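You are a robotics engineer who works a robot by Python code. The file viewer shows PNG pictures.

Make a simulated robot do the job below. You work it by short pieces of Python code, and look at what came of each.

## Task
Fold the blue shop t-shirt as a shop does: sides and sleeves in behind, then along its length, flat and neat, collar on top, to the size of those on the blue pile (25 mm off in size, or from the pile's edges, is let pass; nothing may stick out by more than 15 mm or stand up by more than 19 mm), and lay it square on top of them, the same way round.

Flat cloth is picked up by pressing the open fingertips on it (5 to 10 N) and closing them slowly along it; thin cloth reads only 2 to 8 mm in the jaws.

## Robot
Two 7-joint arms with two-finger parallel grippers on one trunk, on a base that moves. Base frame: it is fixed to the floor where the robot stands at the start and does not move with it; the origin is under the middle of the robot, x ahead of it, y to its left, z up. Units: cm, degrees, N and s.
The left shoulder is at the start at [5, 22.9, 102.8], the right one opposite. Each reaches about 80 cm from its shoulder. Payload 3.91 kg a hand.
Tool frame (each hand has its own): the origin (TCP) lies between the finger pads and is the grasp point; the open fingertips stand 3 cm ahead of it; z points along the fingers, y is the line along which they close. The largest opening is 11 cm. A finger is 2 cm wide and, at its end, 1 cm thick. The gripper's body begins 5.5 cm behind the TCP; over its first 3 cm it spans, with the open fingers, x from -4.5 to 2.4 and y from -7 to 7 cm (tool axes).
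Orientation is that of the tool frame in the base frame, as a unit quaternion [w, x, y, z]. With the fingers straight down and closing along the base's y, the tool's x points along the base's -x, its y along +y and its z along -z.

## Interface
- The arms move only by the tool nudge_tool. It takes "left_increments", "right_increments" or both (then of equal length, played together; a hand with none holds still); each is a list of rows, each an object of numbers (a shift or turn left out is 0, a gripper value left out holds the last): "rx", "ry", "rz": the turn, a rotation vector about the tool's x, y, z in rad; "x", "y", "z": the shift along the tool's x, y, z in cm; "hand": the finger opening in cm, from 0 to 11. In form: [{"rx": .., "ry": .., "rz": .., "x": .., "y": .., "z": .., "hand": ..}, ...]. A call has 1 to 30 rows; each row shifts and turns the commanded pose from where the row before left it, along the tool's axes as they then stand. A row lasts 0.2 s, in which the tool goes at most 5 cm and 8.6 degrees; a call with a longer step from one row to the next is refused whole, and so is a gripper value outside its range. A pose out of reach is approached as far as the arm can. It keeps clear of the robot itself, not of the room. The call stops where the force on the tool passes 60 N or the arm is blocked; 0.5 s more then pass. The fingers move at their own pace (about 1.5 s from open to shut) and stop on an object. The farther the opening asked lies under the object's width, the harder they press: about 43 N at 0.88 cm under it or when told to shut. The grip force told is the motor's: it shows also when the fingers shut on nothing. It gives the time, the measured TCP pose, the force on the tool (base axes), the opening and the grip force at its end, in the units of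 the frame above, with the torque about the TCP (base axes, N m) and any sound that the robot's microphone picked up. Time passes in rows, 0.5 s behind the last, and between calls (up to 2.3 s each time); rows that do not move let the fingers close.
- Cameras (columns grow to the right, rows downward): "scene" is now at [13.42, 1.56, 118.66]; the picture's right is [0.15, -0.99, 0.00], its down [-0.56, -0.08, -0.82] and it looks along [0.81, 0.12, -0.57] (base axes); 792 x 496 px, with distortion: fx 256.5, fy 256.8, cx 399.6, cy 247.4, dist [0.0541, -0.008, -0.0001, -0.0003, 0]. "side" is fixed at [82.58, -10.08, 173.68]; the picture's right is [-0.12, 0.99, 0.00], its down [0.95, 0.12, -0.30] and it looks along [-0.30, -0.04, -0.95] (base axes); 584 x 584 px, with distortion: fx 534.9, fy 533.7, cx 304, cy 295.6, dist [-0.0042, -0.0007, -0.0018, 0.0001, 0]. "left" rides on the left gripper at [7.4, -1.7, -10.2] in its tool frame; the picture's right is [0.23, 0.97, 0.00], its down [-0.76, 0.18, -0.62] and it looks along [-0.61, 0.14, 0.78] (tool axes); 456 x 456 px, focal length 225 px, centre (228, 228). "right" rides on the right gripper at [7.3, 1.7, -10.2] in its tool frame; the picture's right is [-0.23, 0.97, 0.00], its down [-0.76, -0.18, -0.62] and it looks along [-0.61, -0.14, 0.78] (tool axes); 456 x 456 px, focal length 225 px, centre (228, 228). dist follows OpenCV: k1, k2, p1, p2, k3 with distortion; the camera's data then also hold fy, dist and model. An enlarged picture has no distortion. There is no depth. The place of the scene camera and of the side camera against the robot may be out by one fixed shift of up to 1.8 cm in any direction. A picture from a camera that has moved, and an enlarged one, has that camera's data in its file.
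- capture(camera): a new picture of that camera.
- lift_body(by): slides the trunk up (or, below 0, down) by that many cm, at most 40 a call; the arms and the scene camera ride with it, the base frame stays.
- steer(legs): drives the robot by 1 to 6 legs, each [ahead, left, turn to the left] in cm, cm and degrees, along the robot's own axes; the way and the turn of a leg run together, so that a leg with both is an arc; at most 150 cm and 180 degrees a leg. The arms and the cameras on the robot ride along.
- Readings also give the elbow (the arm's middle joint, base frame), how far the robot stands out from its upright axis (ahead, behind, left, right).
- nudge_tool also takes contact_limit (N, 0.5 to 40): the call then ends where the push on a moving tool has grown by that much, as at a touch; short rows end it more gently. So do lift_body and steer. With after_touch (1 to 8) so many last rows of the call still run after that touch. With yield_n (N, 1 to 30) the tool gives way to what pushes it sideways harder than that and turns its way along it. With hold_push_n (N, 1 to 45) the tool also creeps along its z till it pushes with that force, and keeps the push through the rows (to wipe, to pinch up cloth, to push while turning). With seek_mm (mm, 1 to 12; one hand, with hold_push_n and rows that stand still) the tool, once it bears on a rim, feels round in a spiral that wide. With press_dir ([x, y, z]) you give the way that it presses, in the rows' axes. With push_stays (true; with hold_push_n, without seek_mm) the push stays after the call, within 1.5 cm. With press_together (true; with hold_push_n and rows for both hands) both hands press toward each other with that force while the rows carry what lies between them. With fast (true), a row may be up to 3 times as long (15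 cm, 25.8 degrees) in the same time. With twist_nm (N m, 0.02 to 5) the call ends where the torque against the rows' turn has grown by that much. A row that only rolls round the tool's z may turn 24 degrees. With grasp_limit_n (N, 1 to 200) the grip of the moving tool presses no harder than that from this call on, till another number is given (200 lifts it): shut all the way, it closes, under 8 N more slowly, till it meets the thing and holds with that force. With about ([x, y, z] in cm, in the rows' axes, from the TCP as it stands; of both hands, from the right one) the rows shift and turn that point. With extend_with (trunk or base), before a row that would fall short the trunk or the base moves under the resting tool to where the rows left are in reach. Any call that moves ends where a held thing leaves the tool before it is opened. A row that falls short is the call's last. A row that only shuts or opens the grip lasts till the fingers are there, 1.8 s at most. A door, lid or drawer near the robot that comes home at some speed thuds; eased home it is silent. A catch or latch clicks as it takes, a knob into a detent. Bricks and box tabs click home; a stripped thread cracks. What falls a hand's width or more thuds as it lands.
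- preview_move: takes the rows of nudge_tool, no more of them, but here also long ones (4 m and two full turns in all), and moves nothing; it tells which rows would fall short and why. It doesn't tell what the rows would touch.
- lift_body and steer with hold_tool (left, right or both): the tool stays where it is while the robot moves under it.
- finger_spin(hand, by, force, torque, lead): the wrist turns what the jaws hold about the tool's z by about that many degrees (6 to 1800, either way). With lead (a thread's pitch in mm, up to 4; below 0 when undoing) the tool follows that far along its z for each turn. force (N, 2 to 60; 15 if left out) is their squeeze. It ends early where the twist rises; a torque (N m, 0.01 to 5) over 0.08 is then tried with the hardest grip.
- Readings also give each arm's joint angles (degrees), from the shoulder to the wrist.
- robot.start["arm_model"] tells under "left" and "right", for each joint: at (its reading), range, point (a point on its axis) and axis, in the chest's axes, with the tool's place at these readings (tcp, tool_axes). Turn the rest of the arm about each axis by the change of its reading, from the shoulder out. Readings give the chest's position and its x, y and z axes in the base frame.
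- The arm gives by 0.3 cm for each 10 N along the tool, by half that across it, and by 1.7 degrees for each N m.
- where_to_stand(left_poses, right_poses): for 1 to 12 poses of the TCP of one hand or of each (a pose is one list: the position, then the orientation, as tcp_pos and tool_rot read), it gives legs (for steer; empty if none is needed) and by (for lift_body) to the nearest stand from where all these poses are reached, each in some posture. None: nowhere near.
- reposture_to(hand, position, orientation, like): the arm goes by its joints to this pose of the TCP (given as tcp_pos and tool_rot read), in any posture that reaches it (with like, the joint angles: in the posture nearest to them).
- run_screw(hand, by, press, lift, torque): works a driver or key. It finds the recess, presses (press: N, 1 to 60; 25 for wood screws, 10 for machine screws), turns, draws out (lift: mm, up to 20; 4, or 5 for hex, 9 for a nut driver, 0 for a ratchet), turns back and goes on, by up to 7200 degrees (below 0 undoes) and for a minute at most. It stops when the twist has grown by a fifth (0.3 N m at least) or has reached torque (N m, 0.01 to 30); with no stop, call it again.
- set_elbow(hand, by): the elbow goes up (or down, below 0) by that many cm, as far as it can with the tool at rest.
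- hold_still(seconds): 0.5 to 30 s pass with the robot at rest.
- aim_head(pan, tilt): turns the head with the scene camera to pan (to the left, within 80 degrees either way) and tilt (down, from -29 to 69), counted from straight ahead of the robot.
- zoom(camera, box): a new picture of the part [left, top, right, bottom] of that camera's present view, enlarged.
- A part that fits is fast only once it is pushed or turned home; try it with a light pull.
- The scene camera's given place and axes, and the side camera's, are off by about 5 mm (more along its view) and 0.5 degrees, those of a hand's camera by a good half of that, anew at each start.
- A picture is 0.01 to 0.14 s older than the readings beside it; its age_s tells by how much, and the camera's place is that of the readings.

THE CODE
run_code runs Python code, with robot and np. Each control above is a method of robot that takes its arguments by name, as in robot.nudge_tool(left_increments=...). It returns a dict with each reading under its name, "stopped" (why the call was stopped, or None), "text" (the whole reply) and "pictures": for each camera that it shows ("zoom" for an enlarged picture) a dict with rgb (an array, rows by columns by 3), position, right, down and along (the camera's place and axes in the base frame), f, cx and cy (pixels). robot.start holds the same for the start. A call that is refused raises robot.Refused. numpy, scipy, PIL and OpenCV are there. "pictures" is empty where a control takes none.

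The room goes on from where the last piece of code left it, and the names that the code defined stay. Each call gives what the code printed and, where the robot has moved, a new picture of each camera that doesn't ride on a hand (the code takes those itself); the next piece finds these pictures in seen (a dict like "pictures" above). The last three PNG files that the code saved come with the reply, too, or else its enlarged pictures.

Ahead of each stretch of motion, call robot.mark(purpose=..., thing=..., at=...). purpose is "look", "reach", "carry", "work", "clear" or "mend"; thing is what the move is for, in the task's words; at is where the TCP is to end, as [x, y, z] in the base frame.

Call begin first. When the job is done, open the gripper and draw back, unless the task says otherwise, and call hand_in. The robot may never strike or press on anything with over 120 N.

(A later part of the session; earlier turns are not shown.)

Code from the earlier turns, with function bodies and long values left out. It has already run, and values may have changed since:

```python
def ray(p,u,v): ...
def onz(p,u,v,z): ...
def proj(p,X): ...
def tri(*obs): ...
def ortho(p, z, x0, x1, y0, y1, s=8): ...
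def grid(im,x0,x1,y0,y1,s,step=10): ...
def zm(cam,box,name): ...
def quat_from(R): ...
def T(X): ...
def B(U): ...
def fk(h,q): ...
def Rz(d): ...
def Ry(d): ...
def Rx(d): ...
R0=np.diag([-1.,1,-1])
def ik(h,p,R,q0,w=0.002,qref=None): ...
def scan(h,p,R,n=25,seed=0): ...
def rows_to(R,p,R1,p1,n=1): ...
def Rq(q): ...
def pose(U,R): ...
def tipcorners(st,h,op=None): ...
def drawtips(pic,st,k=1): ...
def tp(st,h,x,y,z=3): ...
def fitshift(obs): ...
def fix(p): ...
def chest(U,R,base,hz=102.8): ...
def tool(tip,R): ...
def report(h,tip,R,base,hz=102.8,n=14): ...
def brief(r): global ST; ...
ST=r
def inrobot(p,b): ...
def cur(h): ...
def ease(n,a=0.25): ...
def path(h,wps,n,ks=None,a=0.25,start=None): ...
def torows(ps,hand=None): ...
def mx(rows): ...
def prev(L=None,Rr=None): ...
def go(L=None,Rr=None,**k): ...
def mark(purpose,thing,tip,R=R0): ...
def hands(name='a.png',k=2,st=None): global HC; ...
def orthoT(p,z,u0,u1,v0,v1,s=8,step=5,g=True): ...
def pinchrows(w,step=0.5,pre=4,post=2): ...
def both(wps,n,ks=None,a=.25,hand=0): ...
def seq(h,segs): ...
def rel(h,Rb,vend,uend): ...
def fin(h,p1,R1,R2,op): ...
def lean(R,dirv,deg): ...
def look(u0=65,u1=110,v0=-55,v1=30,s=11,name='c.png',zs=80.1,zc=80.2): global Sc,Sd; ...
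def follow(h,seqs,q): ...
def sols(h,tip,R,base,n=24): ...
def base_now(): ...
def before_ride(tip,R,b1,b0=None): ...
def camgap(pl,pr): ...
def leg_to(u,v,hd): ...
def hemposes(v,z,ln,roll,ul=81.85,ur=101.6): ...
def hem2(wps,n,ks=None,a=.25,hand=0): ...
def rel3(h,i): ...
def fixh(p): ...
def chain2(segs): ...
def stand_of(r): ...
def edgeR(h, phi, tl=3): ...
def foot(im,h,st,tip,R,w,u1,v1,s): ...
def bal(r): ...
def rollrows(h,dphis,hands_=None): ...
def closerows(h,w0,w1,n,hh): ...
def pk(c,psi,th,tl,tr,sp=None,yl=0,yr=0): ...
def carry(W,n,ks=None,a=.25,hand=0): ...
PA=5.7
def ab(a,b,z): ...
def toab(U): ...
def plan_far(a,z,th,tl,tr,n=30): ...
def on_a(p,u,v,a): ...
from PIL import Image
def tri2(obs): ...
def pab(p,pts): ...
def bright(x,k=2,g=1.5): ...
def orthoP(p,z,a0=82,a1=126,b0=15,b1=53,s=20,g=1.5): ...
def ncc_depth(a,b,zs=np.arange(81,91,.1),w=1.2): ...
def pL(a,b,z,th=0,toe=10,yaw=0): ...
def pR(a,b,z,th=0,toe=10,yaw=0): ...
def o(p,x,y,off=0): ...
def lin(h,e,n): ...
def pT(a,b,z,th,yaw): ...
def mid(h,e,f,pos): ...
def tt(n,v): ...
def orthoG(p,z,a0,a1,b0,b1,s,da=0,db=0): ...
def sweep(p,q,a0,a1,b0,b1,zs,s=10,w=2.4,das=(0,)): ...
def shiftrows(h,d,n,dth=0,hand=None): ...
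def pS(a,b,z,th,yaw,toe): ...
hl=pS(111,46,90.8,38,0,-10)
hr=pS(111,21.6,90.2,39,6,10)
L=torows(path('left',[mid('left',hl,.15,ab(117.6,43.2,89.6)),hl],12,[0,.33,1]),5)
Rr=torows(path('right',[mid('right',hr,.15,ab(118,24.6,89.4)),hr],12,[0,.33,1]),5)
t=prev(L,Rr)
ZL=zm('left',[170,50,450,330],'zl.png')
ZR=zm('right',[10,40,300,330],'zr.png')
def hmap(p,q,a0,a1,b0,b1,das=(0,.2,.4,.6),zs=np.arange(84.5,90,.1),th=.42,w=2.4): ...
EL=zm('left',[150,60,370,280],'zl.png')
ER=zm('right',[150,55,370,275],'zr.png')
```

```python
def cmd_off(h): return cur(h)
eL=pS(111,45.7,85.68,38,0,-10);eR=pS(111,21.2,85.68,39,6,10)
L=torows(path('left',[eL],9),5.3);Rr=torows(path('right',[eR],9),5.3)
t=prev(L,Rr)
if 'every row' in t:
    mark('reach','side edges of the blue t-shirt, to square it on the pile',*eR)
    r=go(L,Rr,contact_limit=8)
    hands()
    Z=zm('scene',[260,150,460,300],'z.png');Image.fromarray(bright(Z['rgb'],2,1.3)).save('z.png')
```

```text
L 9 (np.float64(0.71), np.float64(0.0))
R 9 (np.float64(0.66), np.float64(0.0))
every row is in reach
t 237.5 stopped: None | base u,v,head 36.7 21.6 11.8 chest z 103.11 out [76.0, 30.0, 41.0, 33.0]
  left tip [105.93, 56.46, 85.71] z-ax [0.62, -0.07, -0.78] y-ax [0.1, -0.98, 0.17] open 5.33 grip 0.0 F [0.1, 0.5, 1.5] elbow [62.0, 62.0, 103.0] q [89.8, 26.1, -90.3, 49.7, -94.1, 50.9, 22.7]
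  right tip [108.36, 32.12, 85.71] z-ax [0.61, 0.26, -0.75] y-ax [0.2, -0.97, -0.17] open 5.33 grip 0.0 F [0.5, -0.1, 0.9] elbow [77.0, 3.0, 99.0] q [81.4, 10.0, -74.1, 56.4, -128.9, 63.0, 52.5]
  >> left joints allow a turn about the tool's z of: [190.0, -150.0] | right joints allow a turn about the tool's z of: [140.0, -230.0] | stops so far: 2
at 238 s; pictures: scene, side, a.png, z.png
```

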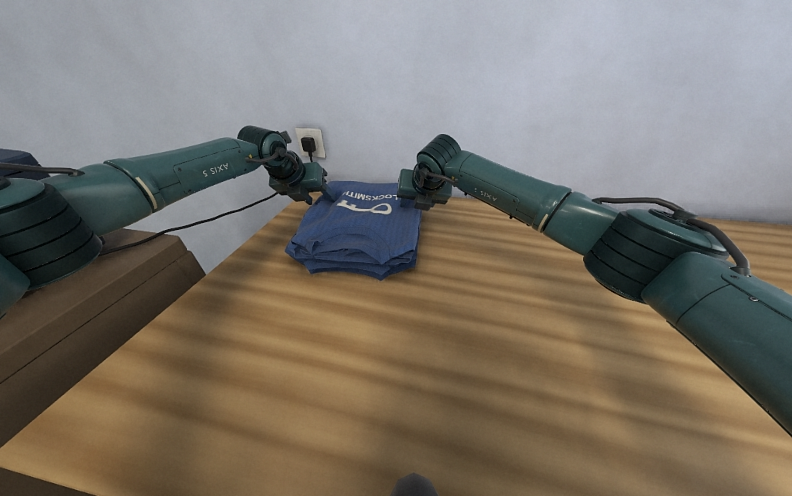

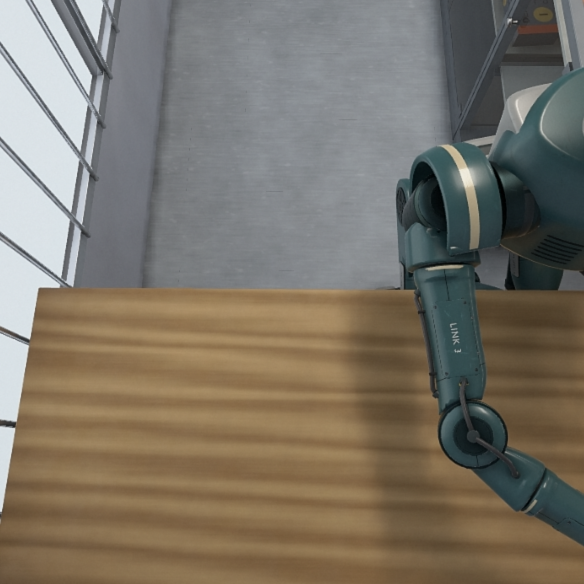

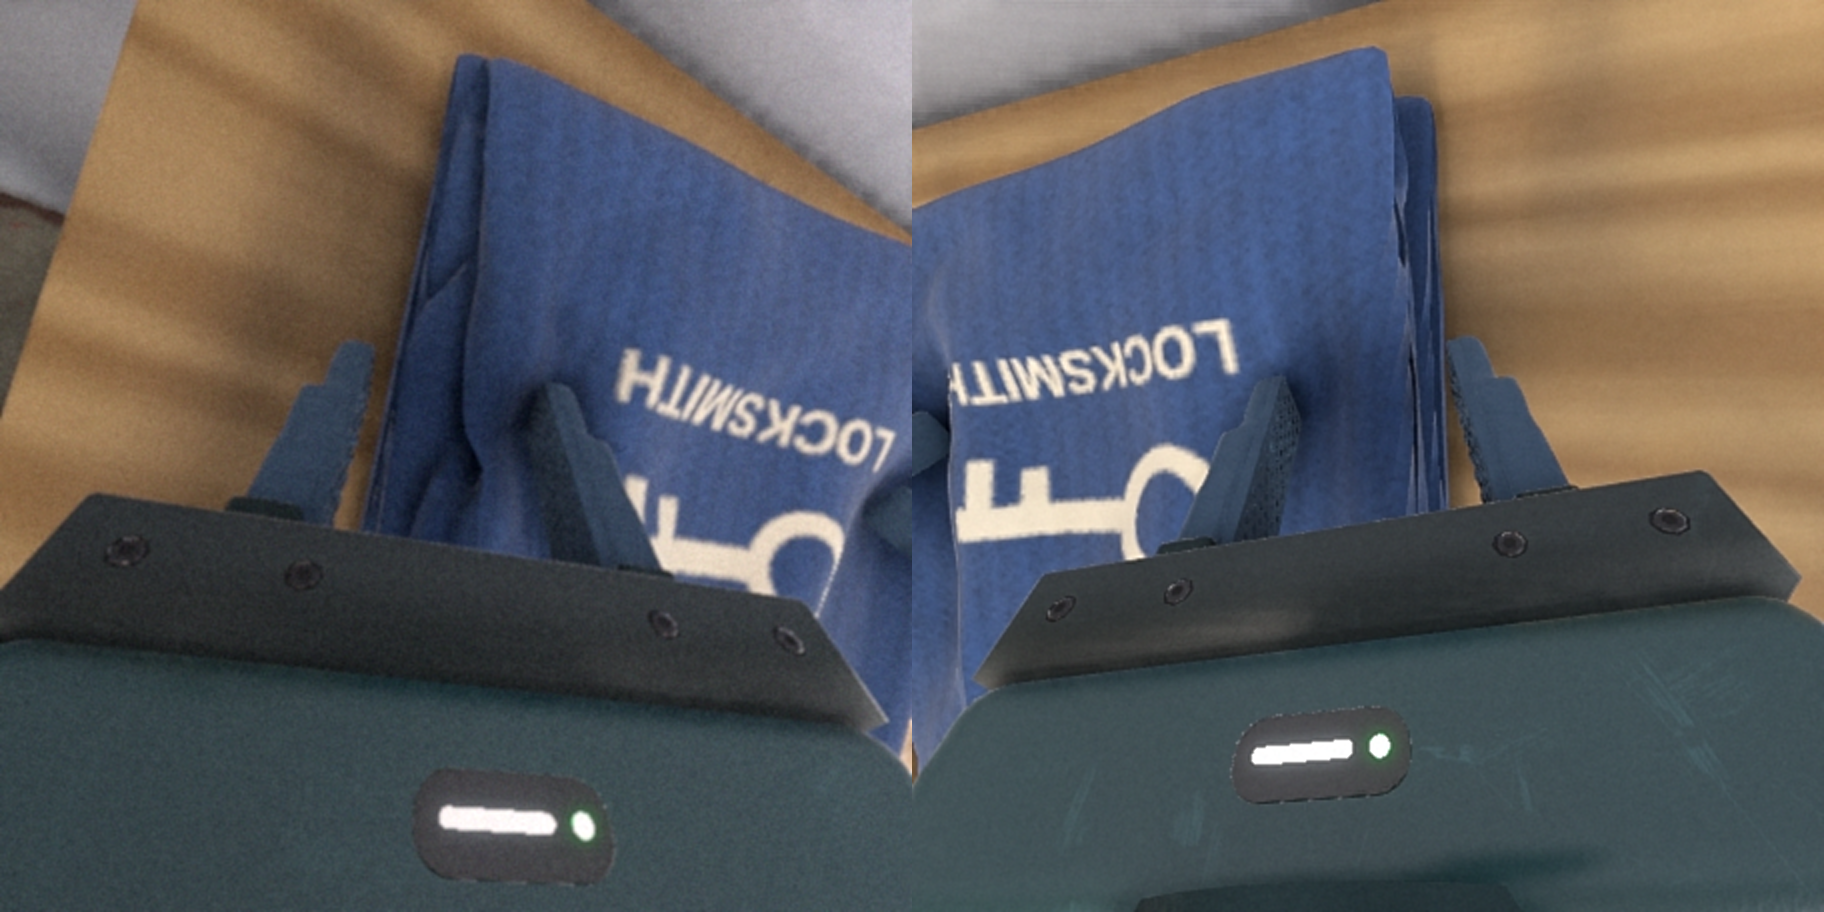

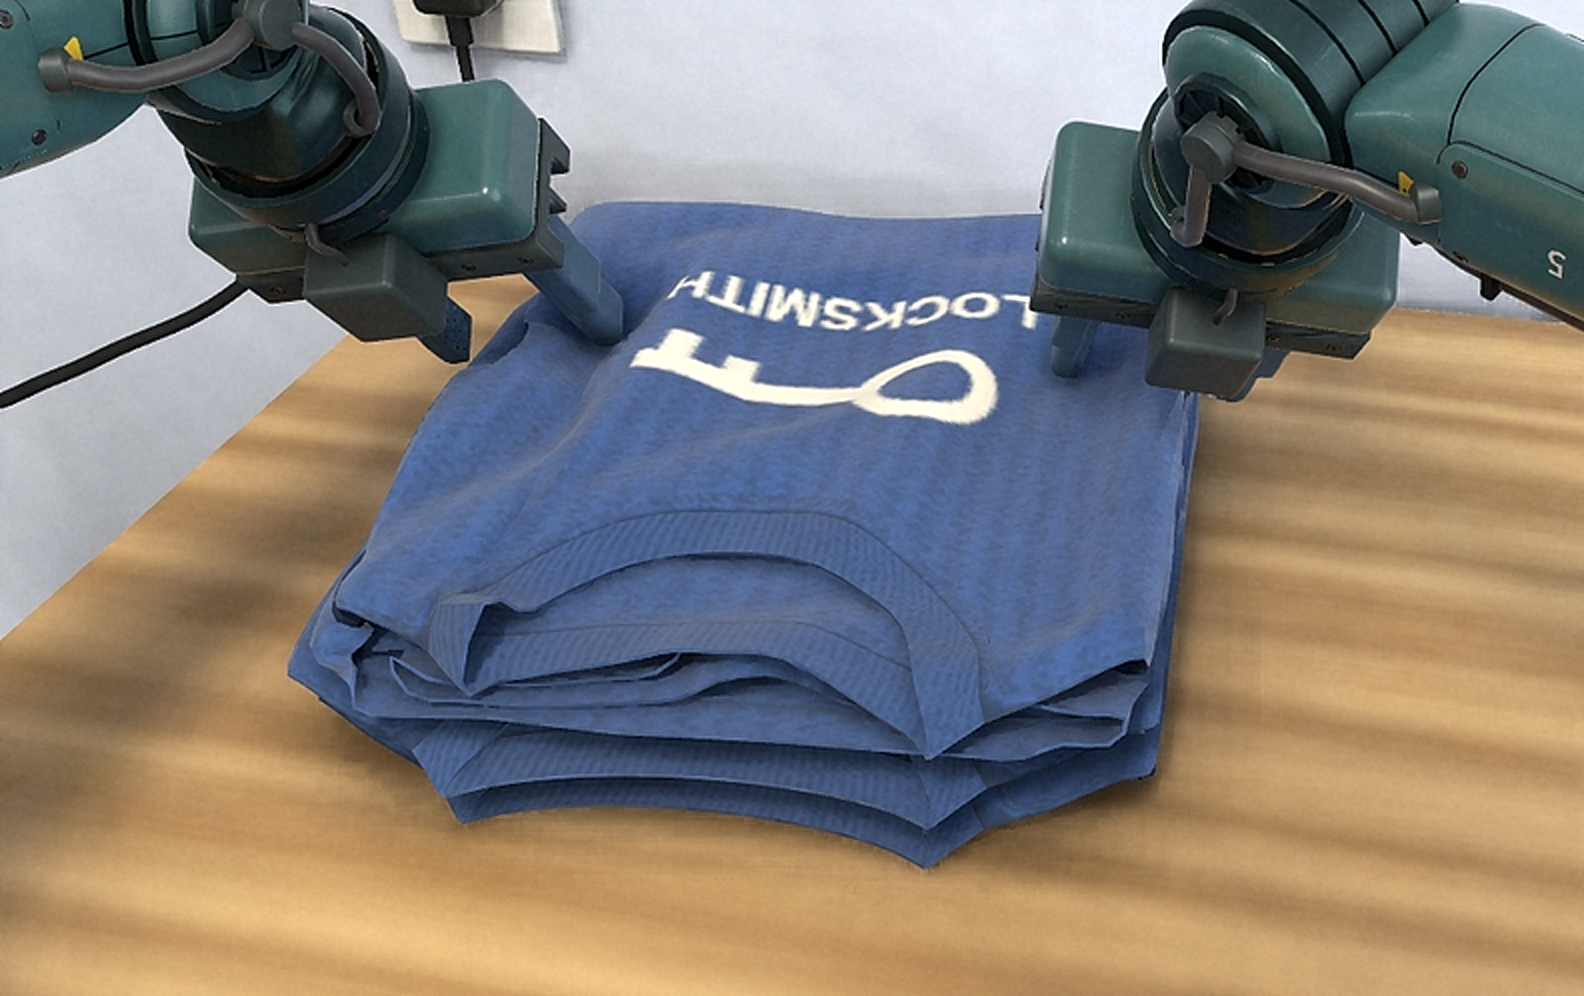

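```python
SG={'left':1,'right':-1};PP={'left':(38,0,-1),'right':(39,6,1)}
Qi={h:cur(h)[0]+SG[h]*cur(h)[1][:,1]*5.3/2 for h in SG}
def sidepose(h,o_,toe,d=(0,0,0)):
    th,yaw,sg=PP[h];R=pS(0,0,0,th,yaw,sg*toe)[1]
    return (Qi[h]+ab(*d)-SG[h]*R[:,1]*o_/2,R)
def siderows(h,keys,n):
    keys=np.array(keys,float);k=np.linspace(0,len(keys)-1,n+1)
    V=np.array([np.interp(k,np.arange(len(keys)),keys[:,j]) for j in range(keys.shape[1])]).T
    ps=[sidepose(h,v[0],v[1],v[2:5]) for v in V]
    return torows(ps,list(V[1:,0])),ps[-1]
K=[(5.3,10,0,0,0),(3.7,10.5,0,0,-.25)]
L,eL=siderows('left',K,4);Rr,eR=siderows('right',K,4)
mark('work','take the blue t-shirt by its side edges',*eR)
r=go(L,Rr,contact_limit=8,grasp_limit_n=10)
print(r['left_wrist_torque'] if 'left_wrist_torque' in r else [k for k in r if 'orque' in k])
hands()
Z=zm('scene',[260,150,460,300],'z.png');Image.fromarray(bright(Z['rgb'],2,1.3)).save('z.png')
```

```text
t 238.9 stopped: None | base u,v,head 36.7 21.6 11.8 chest z 103.11 out [76.0, 30.0, 41.0, 33.0]
  left tip [105.97, 55.71, 85.67] z-ax [0.63, -0.08, -0.77] y-ax [0.1, -0.98, 0.18] open 3.98 grip 0.1 F [0.5, -0.4, 1.2] elbow [62.0, 62.0, 103.0] q [89.7, 25.9, -90.4, 50.5, -94.5, 50.4, 24.2]
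  right tip [108.15, 32.86, 85.58] z-ax [0.6, 0.27, -0.75] y-ax [0.2, -0.96, -0.18] open 3.59 grip 0.5 F [0.8, -0.1, 1.8] elbow [77.0, 3.0, 99.0] q [81.3, 9.1, -73.9, 55.5, -128.6, 62.6, 52.3]
  >> left joints allow a turn about the tool's z of: [190.0, -150.0] | right joints allow a turn about the tool's z of: [140.0, -230.0] | stops so far: 2
[]
at 239 s; pictures: scene, side, a.png, z.png
```

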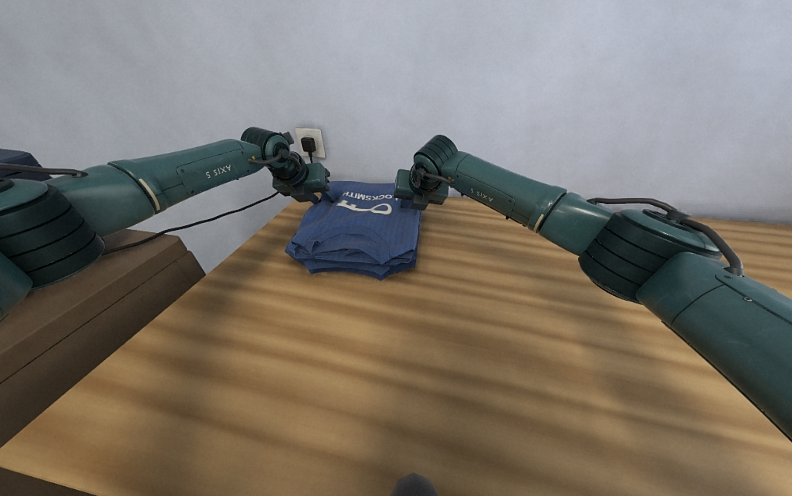

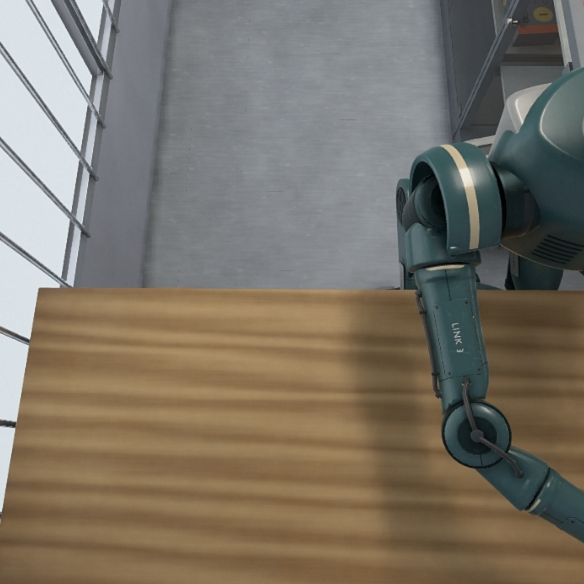

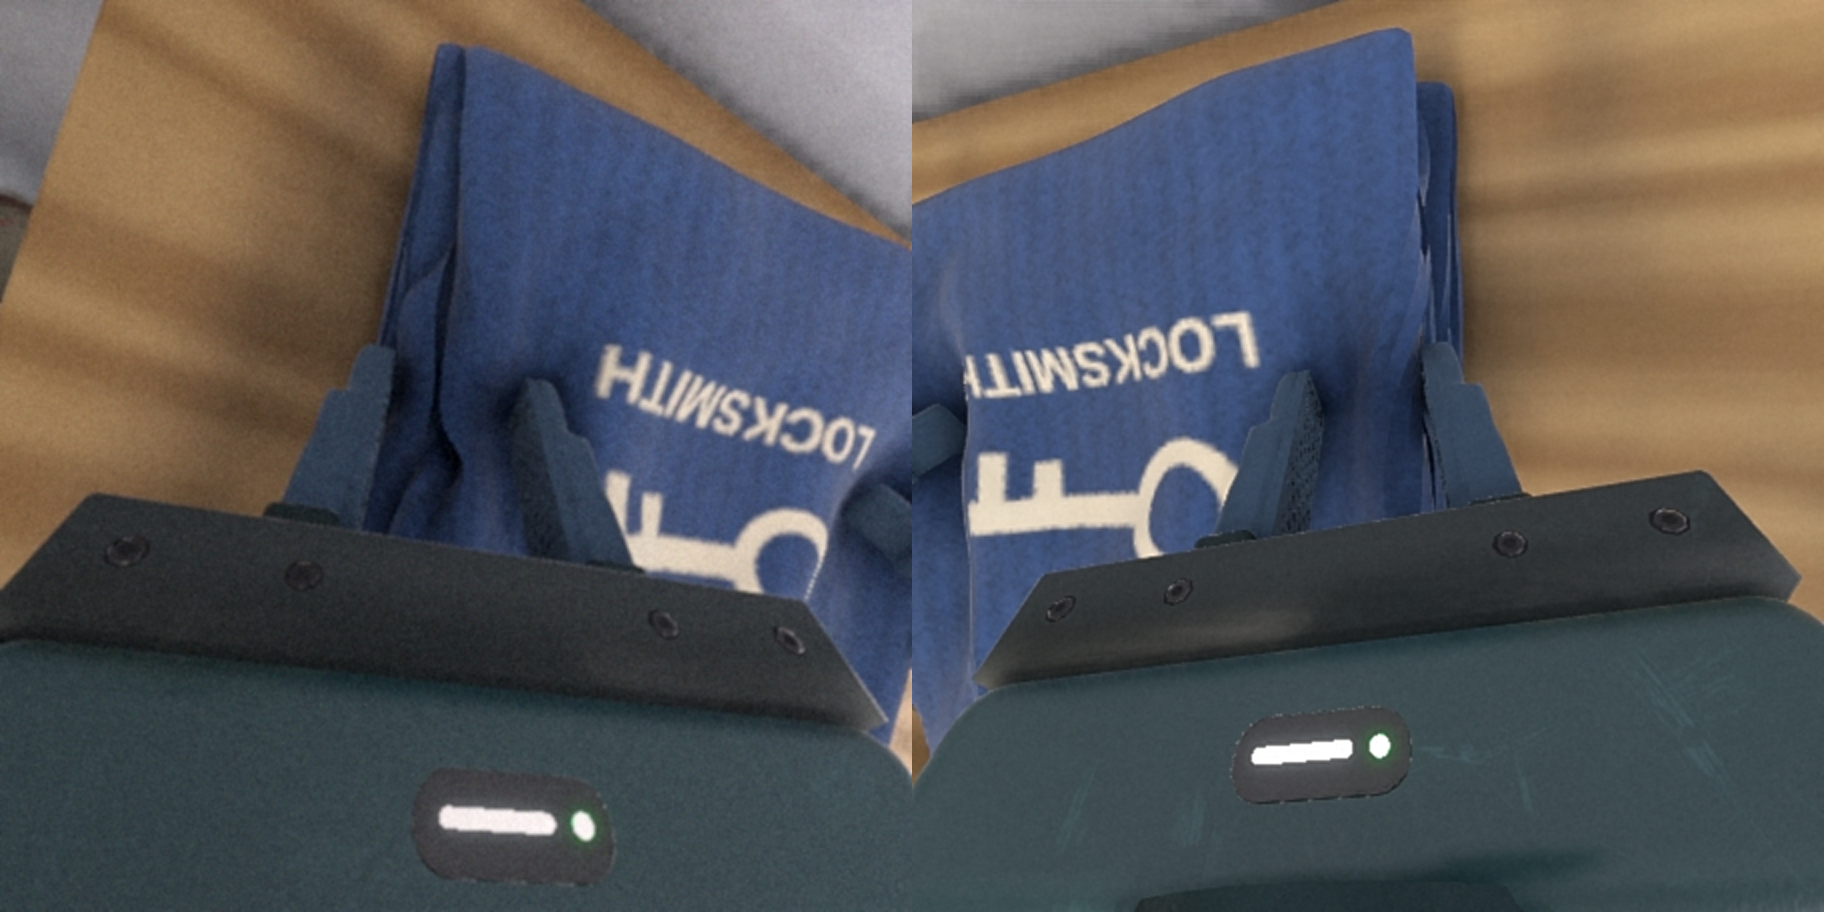

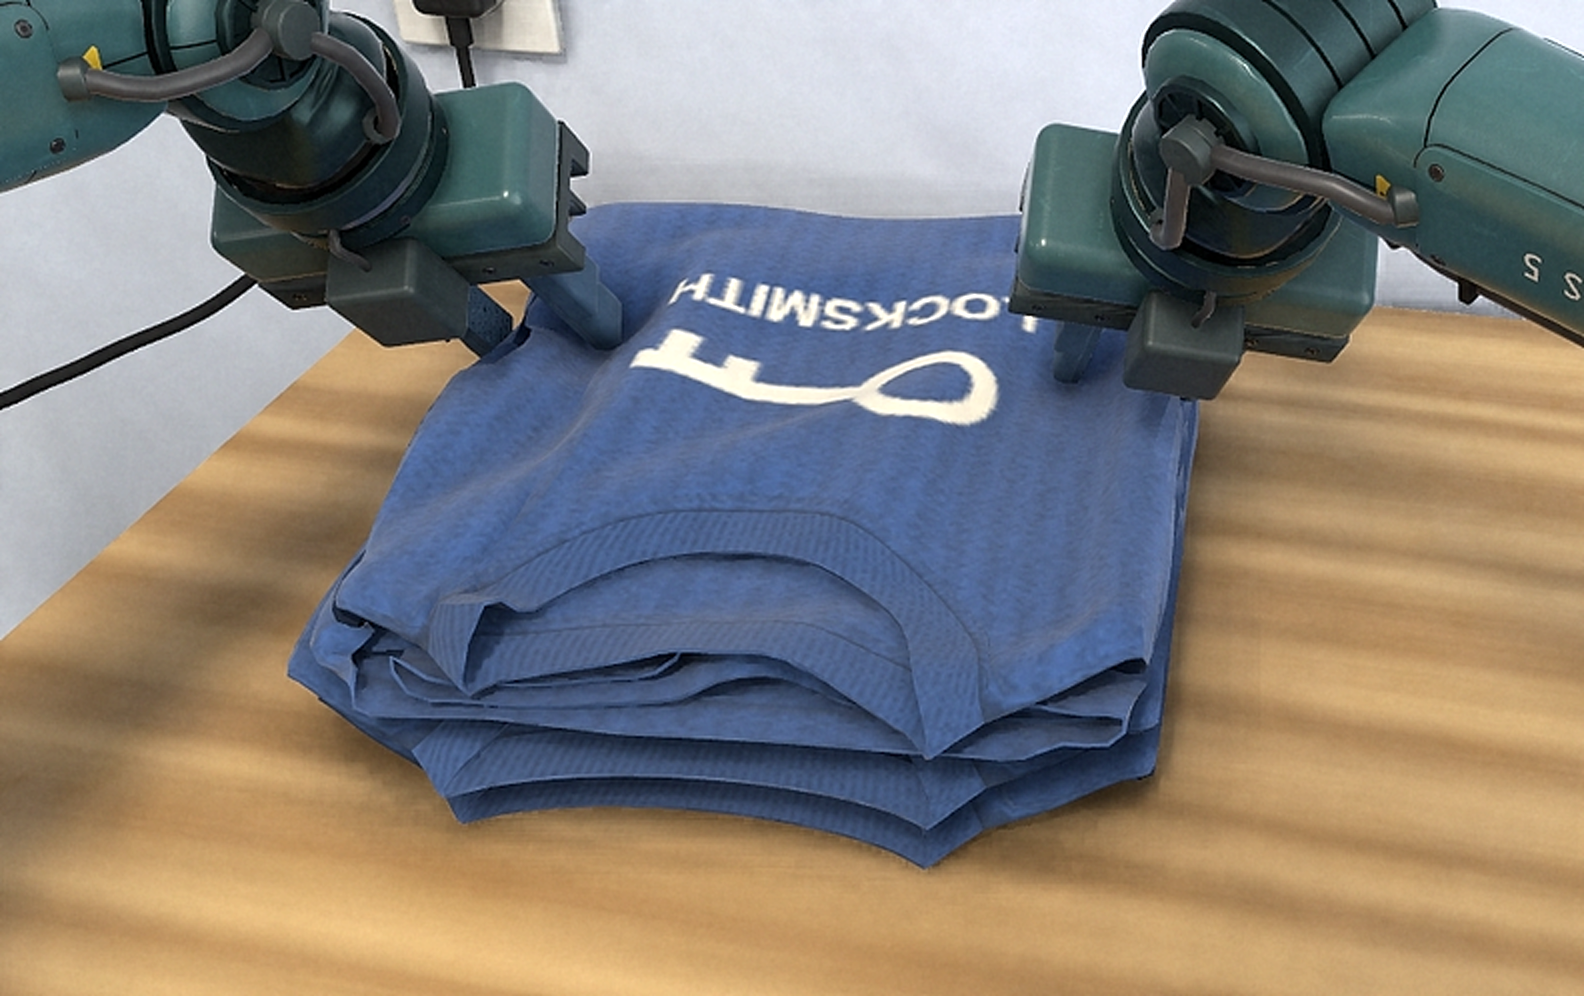

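```python
K=[(3.7,10.5,0,0,-.25),(3.0,12,0,0,-.5),(2.2,15,0,0,-.55),(1.4,19,0,0,-.55)]
L,eL=siderows('left',K,6);Rr,eR=siderows('right',K,6)
t=prev(L,Rr)
if 'every row' in t:
    r=go(L,Rr,contact_limit=10,grasp_limit_n=10)
    hands()
    Z=zm('scene',[260,150,460,300],'z.png');Image.fromarray(bright(Z['rgb'],2,1.3)).save('z.png')
```

```text
L 6 (np.float64(0.19), np.float64(2.0))
R 6 (np.float64(0.19), np.float64(2.0))
every row is in reach
t 242.1 stopped: stopped in row 6 (right hand): the held thing left the tool; the commanded pose is now the measured one | base u,v,head 36.7 21.6 11.8 chest z 103.11 out [76.0, 30.0, 41.0, 34.0]
  left tip [106.11, 54.8, 85.71] z-ax [0.64, -0.19, -0.74] y-ax [0.1, -0.94, 0.32] open 1.43 grip 2.2 F [-0.9, -0.1, 2.6] elbow [62.0, 62.0, 102.0] q [87.2, 26.6, -85.8, 49.0, -88.5, 49.0, 20.8]
  right tip [108.05, 33.68, 85.55] z-ax [0.6, 0.37, -0.71] y-ax [0.19, -0.93, -0.32] open 1.35 grip 3.7 F [-0.4, -1.7, 3.2] elbow [77.0, 2.0, 98.0] q [78.7, 11.3, -71.2, 58.3, -128.0, 57.6, 55.6]
  >> left joints allow a turn about the tool's z of: [190.0, -150.0] | right joints allow a turn about the tool's z of: [140.0, -230.0] | stops so far: 2 | stopped in row 6 (right hand): the held thing left the tool; the commanded pose is now the measured one
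at 243 s; pictures: scene, side, a.png, z.png
```

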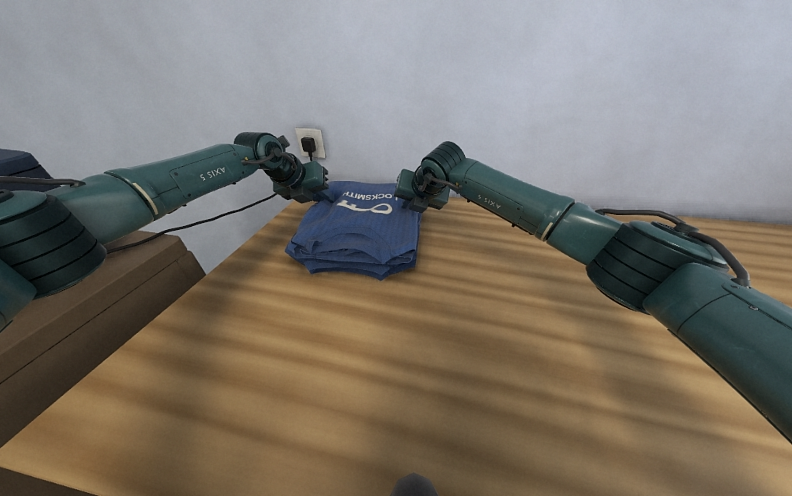

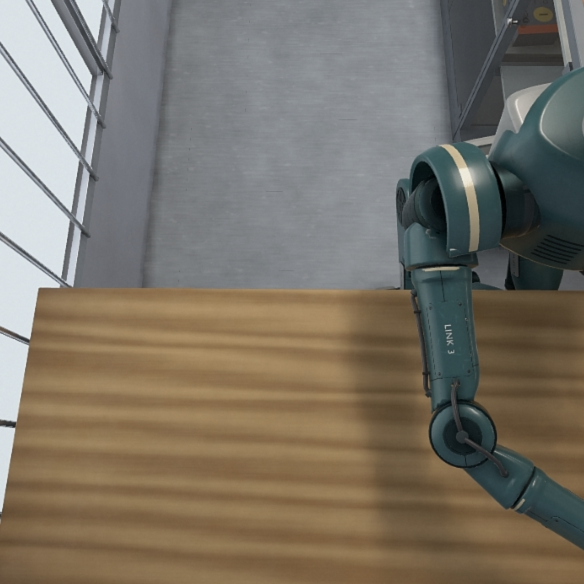

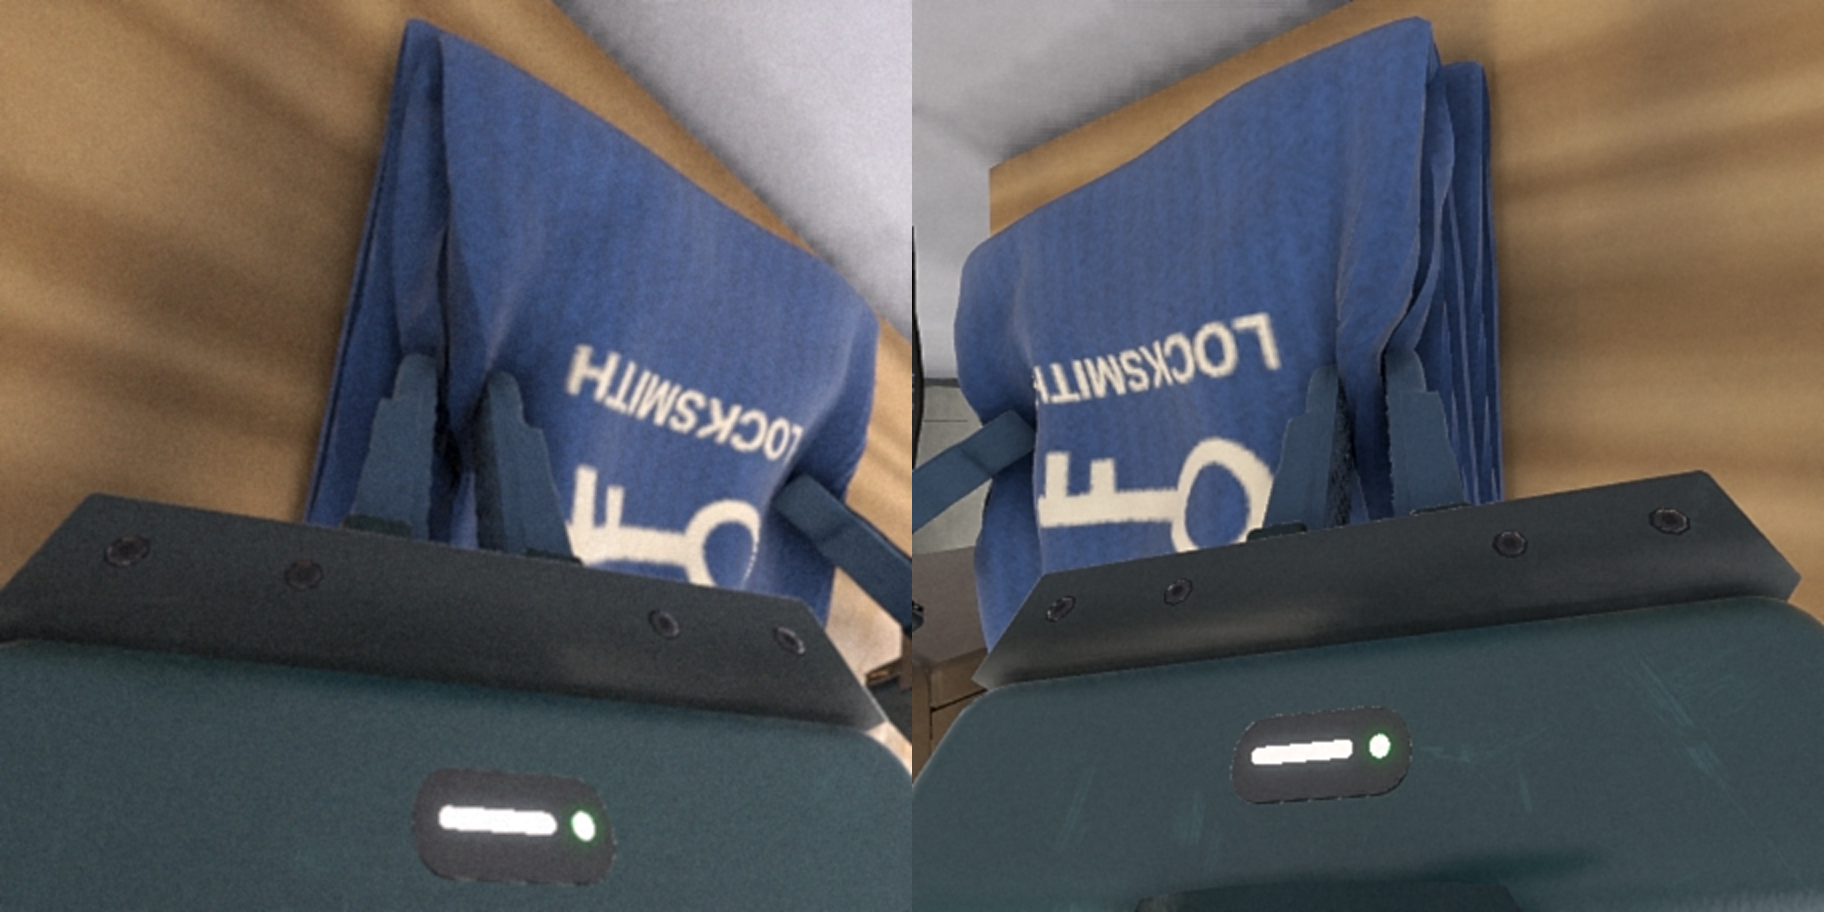

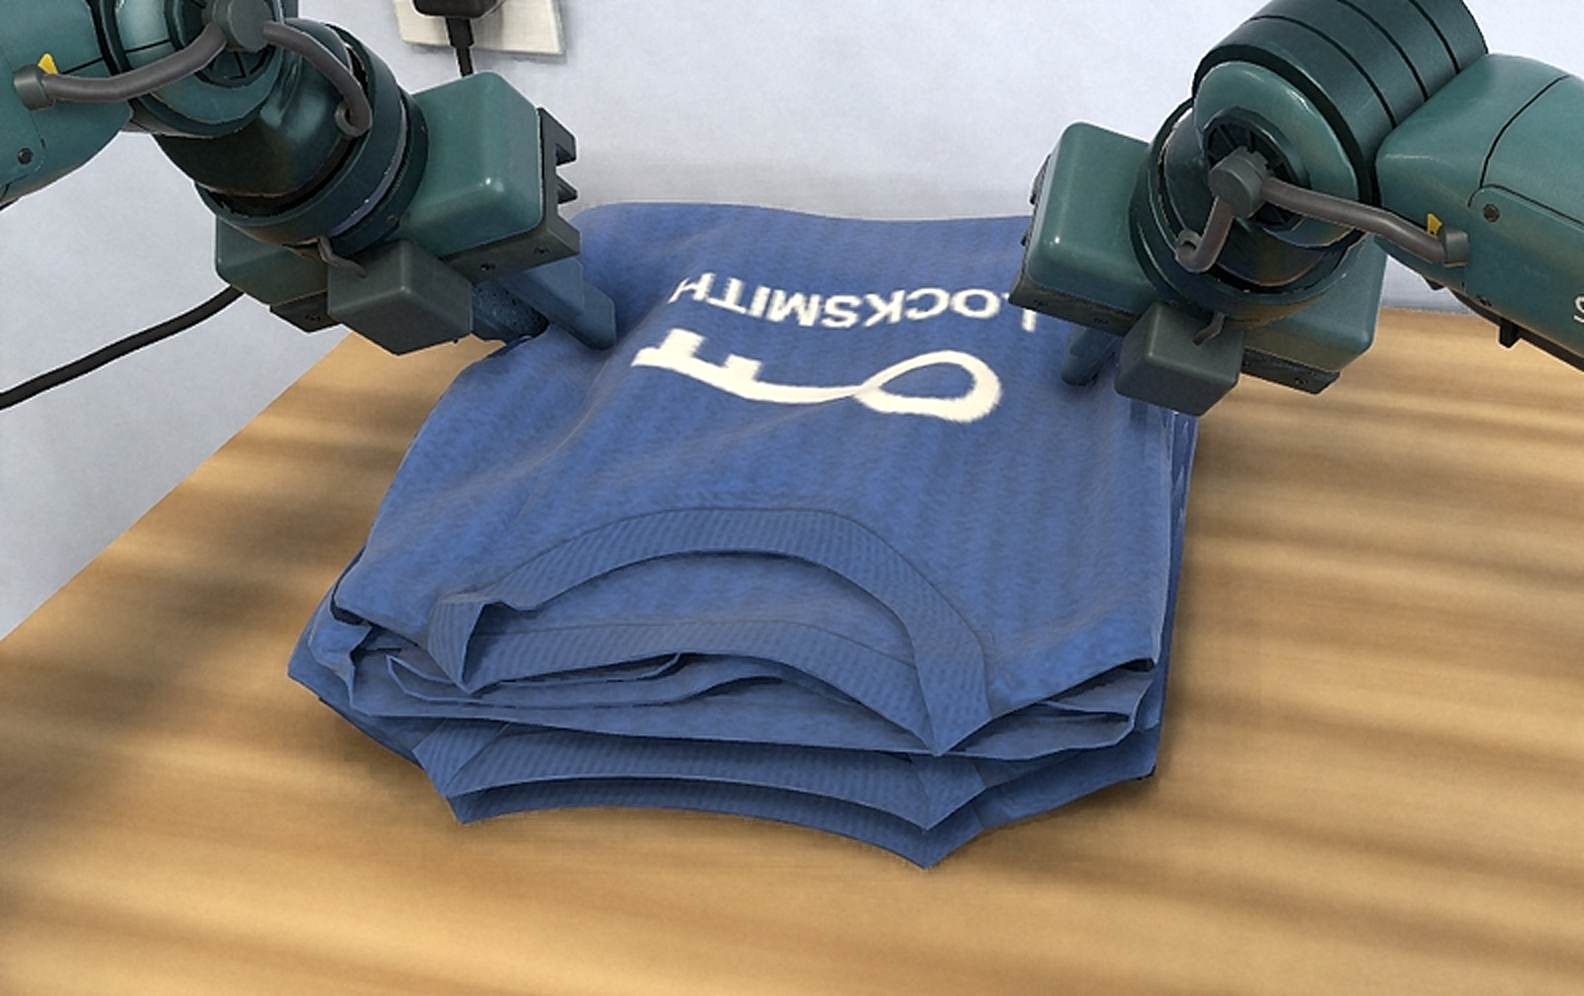

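```python
Zref=zm('scene',[280,215,425,285],'z0.png')
r=go([{'hand':0}],[{'hand':0}],grasp_limit_n=10)
def relrows(h,ds,n,ks=None,hand=None):
    p,R=cur(h);W=[(p+ab(*d),R) for d in ds]
    return torows(path(h,W,n,ks),hand),W[-1]
L,eL=relrows('left',[(.3,.1,.9),(2,.25,1.2)],7,[0,.4,1]);Rr,eR=relrows('right',[(.3,-.1,.9),(2,-.25,1.2)],7,[0,.4,1])
t=prev(L,Rr)
if 'every row' in t and min(ST['left_opening'],ST['right_opening'])>.4:
    mark('carry','blue t-shirt square onto the blue pile',eR[0]+ab(2,0,0),eR[1])
    r=go(L,Rr)
hands()
Z=zm('scene',[280,215,425,285],'z.png')
Image.fromarray(np.vstack([bright(Zref['rgb'][60:],1.6,1.3),bright(Z['rgb'][60:],1.6,1.3)])).save('z.png')
Image.fromarray(np.hstack([orthoP(HC['left'],85,a0=98,a1=130,s=22),orthoP(HC['right'],85,a0=98,a1=130,s=22)])).save('c.png')
```

```text
t 244.0 stopped: None | base u,v,head 36.7 21.6 11.8 chest z 103.12 out [76.0, 30.0, 41.0, 34.0]
  left tip [106.09, 54.78, 85.75] z-ax [0.64, -0.19, -0.75] y-ax [0.1, -0.94, 0.32] open 0.73 grip 17.9 F [-1.0, -0.2, 3.4] elbow [62.0, 62.0, 102.0] q [87.3, 26.5, -85.7, 48.7, -88.4, 49.3, 20.8]
  right tip [108.01, 33.67, 85.69] z-ax [0.59, 0.36, -0.72] y-ax [0.19, -0.93, -0.32] open 0.86 grip 7.3 F [-1.1, -2.4, 4.1] elbow [77.0, 2.0, 98.0] q [78.9, 11.1, -71.1, 58.1, -127.9, 58.0, 55.6]
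  >> left joints allow a turn about the tool's z of: [190.0, -150.0] | right joints allow a turn about the tool's z of: [140.0, -230.0] | stops so far: 2
L 7 (np.float64(0.59), np.float64(0.0))
R 7 (np.float64(0.59), np.float64(0.0))
every row is in reach
t 246.0 stopped: None | base u,v,head 36.7 21.6 11.8 chest z 103.12 out [78.0, 30.0, 38.0, 32.0]
  left tip [108.09, 55.14, 86.7] z-ax [0.64, -0.19, -0.75] y-ax [0.1, -0.94, 0.32] open 0.7 grip 16.8 F [-0.7, -0.7, 0.1] elbow [64.0, 59.0, 102.0] q [88.0, 20.1, -83.3, 36.1, -85.2, 51.7, 12.8]
  right tip [110.03, 33.8, 86.66] z-ax [0.6, 0.37, -0.71] y-ax [0.19, -0.93, -0.32] open 0.57 grip 11.1 F [-0.8, 0.1, 0.5] elbow [77.0, 4.0, 99.0] q [80.8, 8.0, -70.0, 49.9, -125.1, 56.3, 49.9]
  >> left joints allow a turn about the tool's z of: [180.0, -160.0] | right joints allow a turn about the tool's z of: [140.0, -230.0] | stops so far: 2
at 246 s; pictures: scene, side, a.png, z.png, c.png
```

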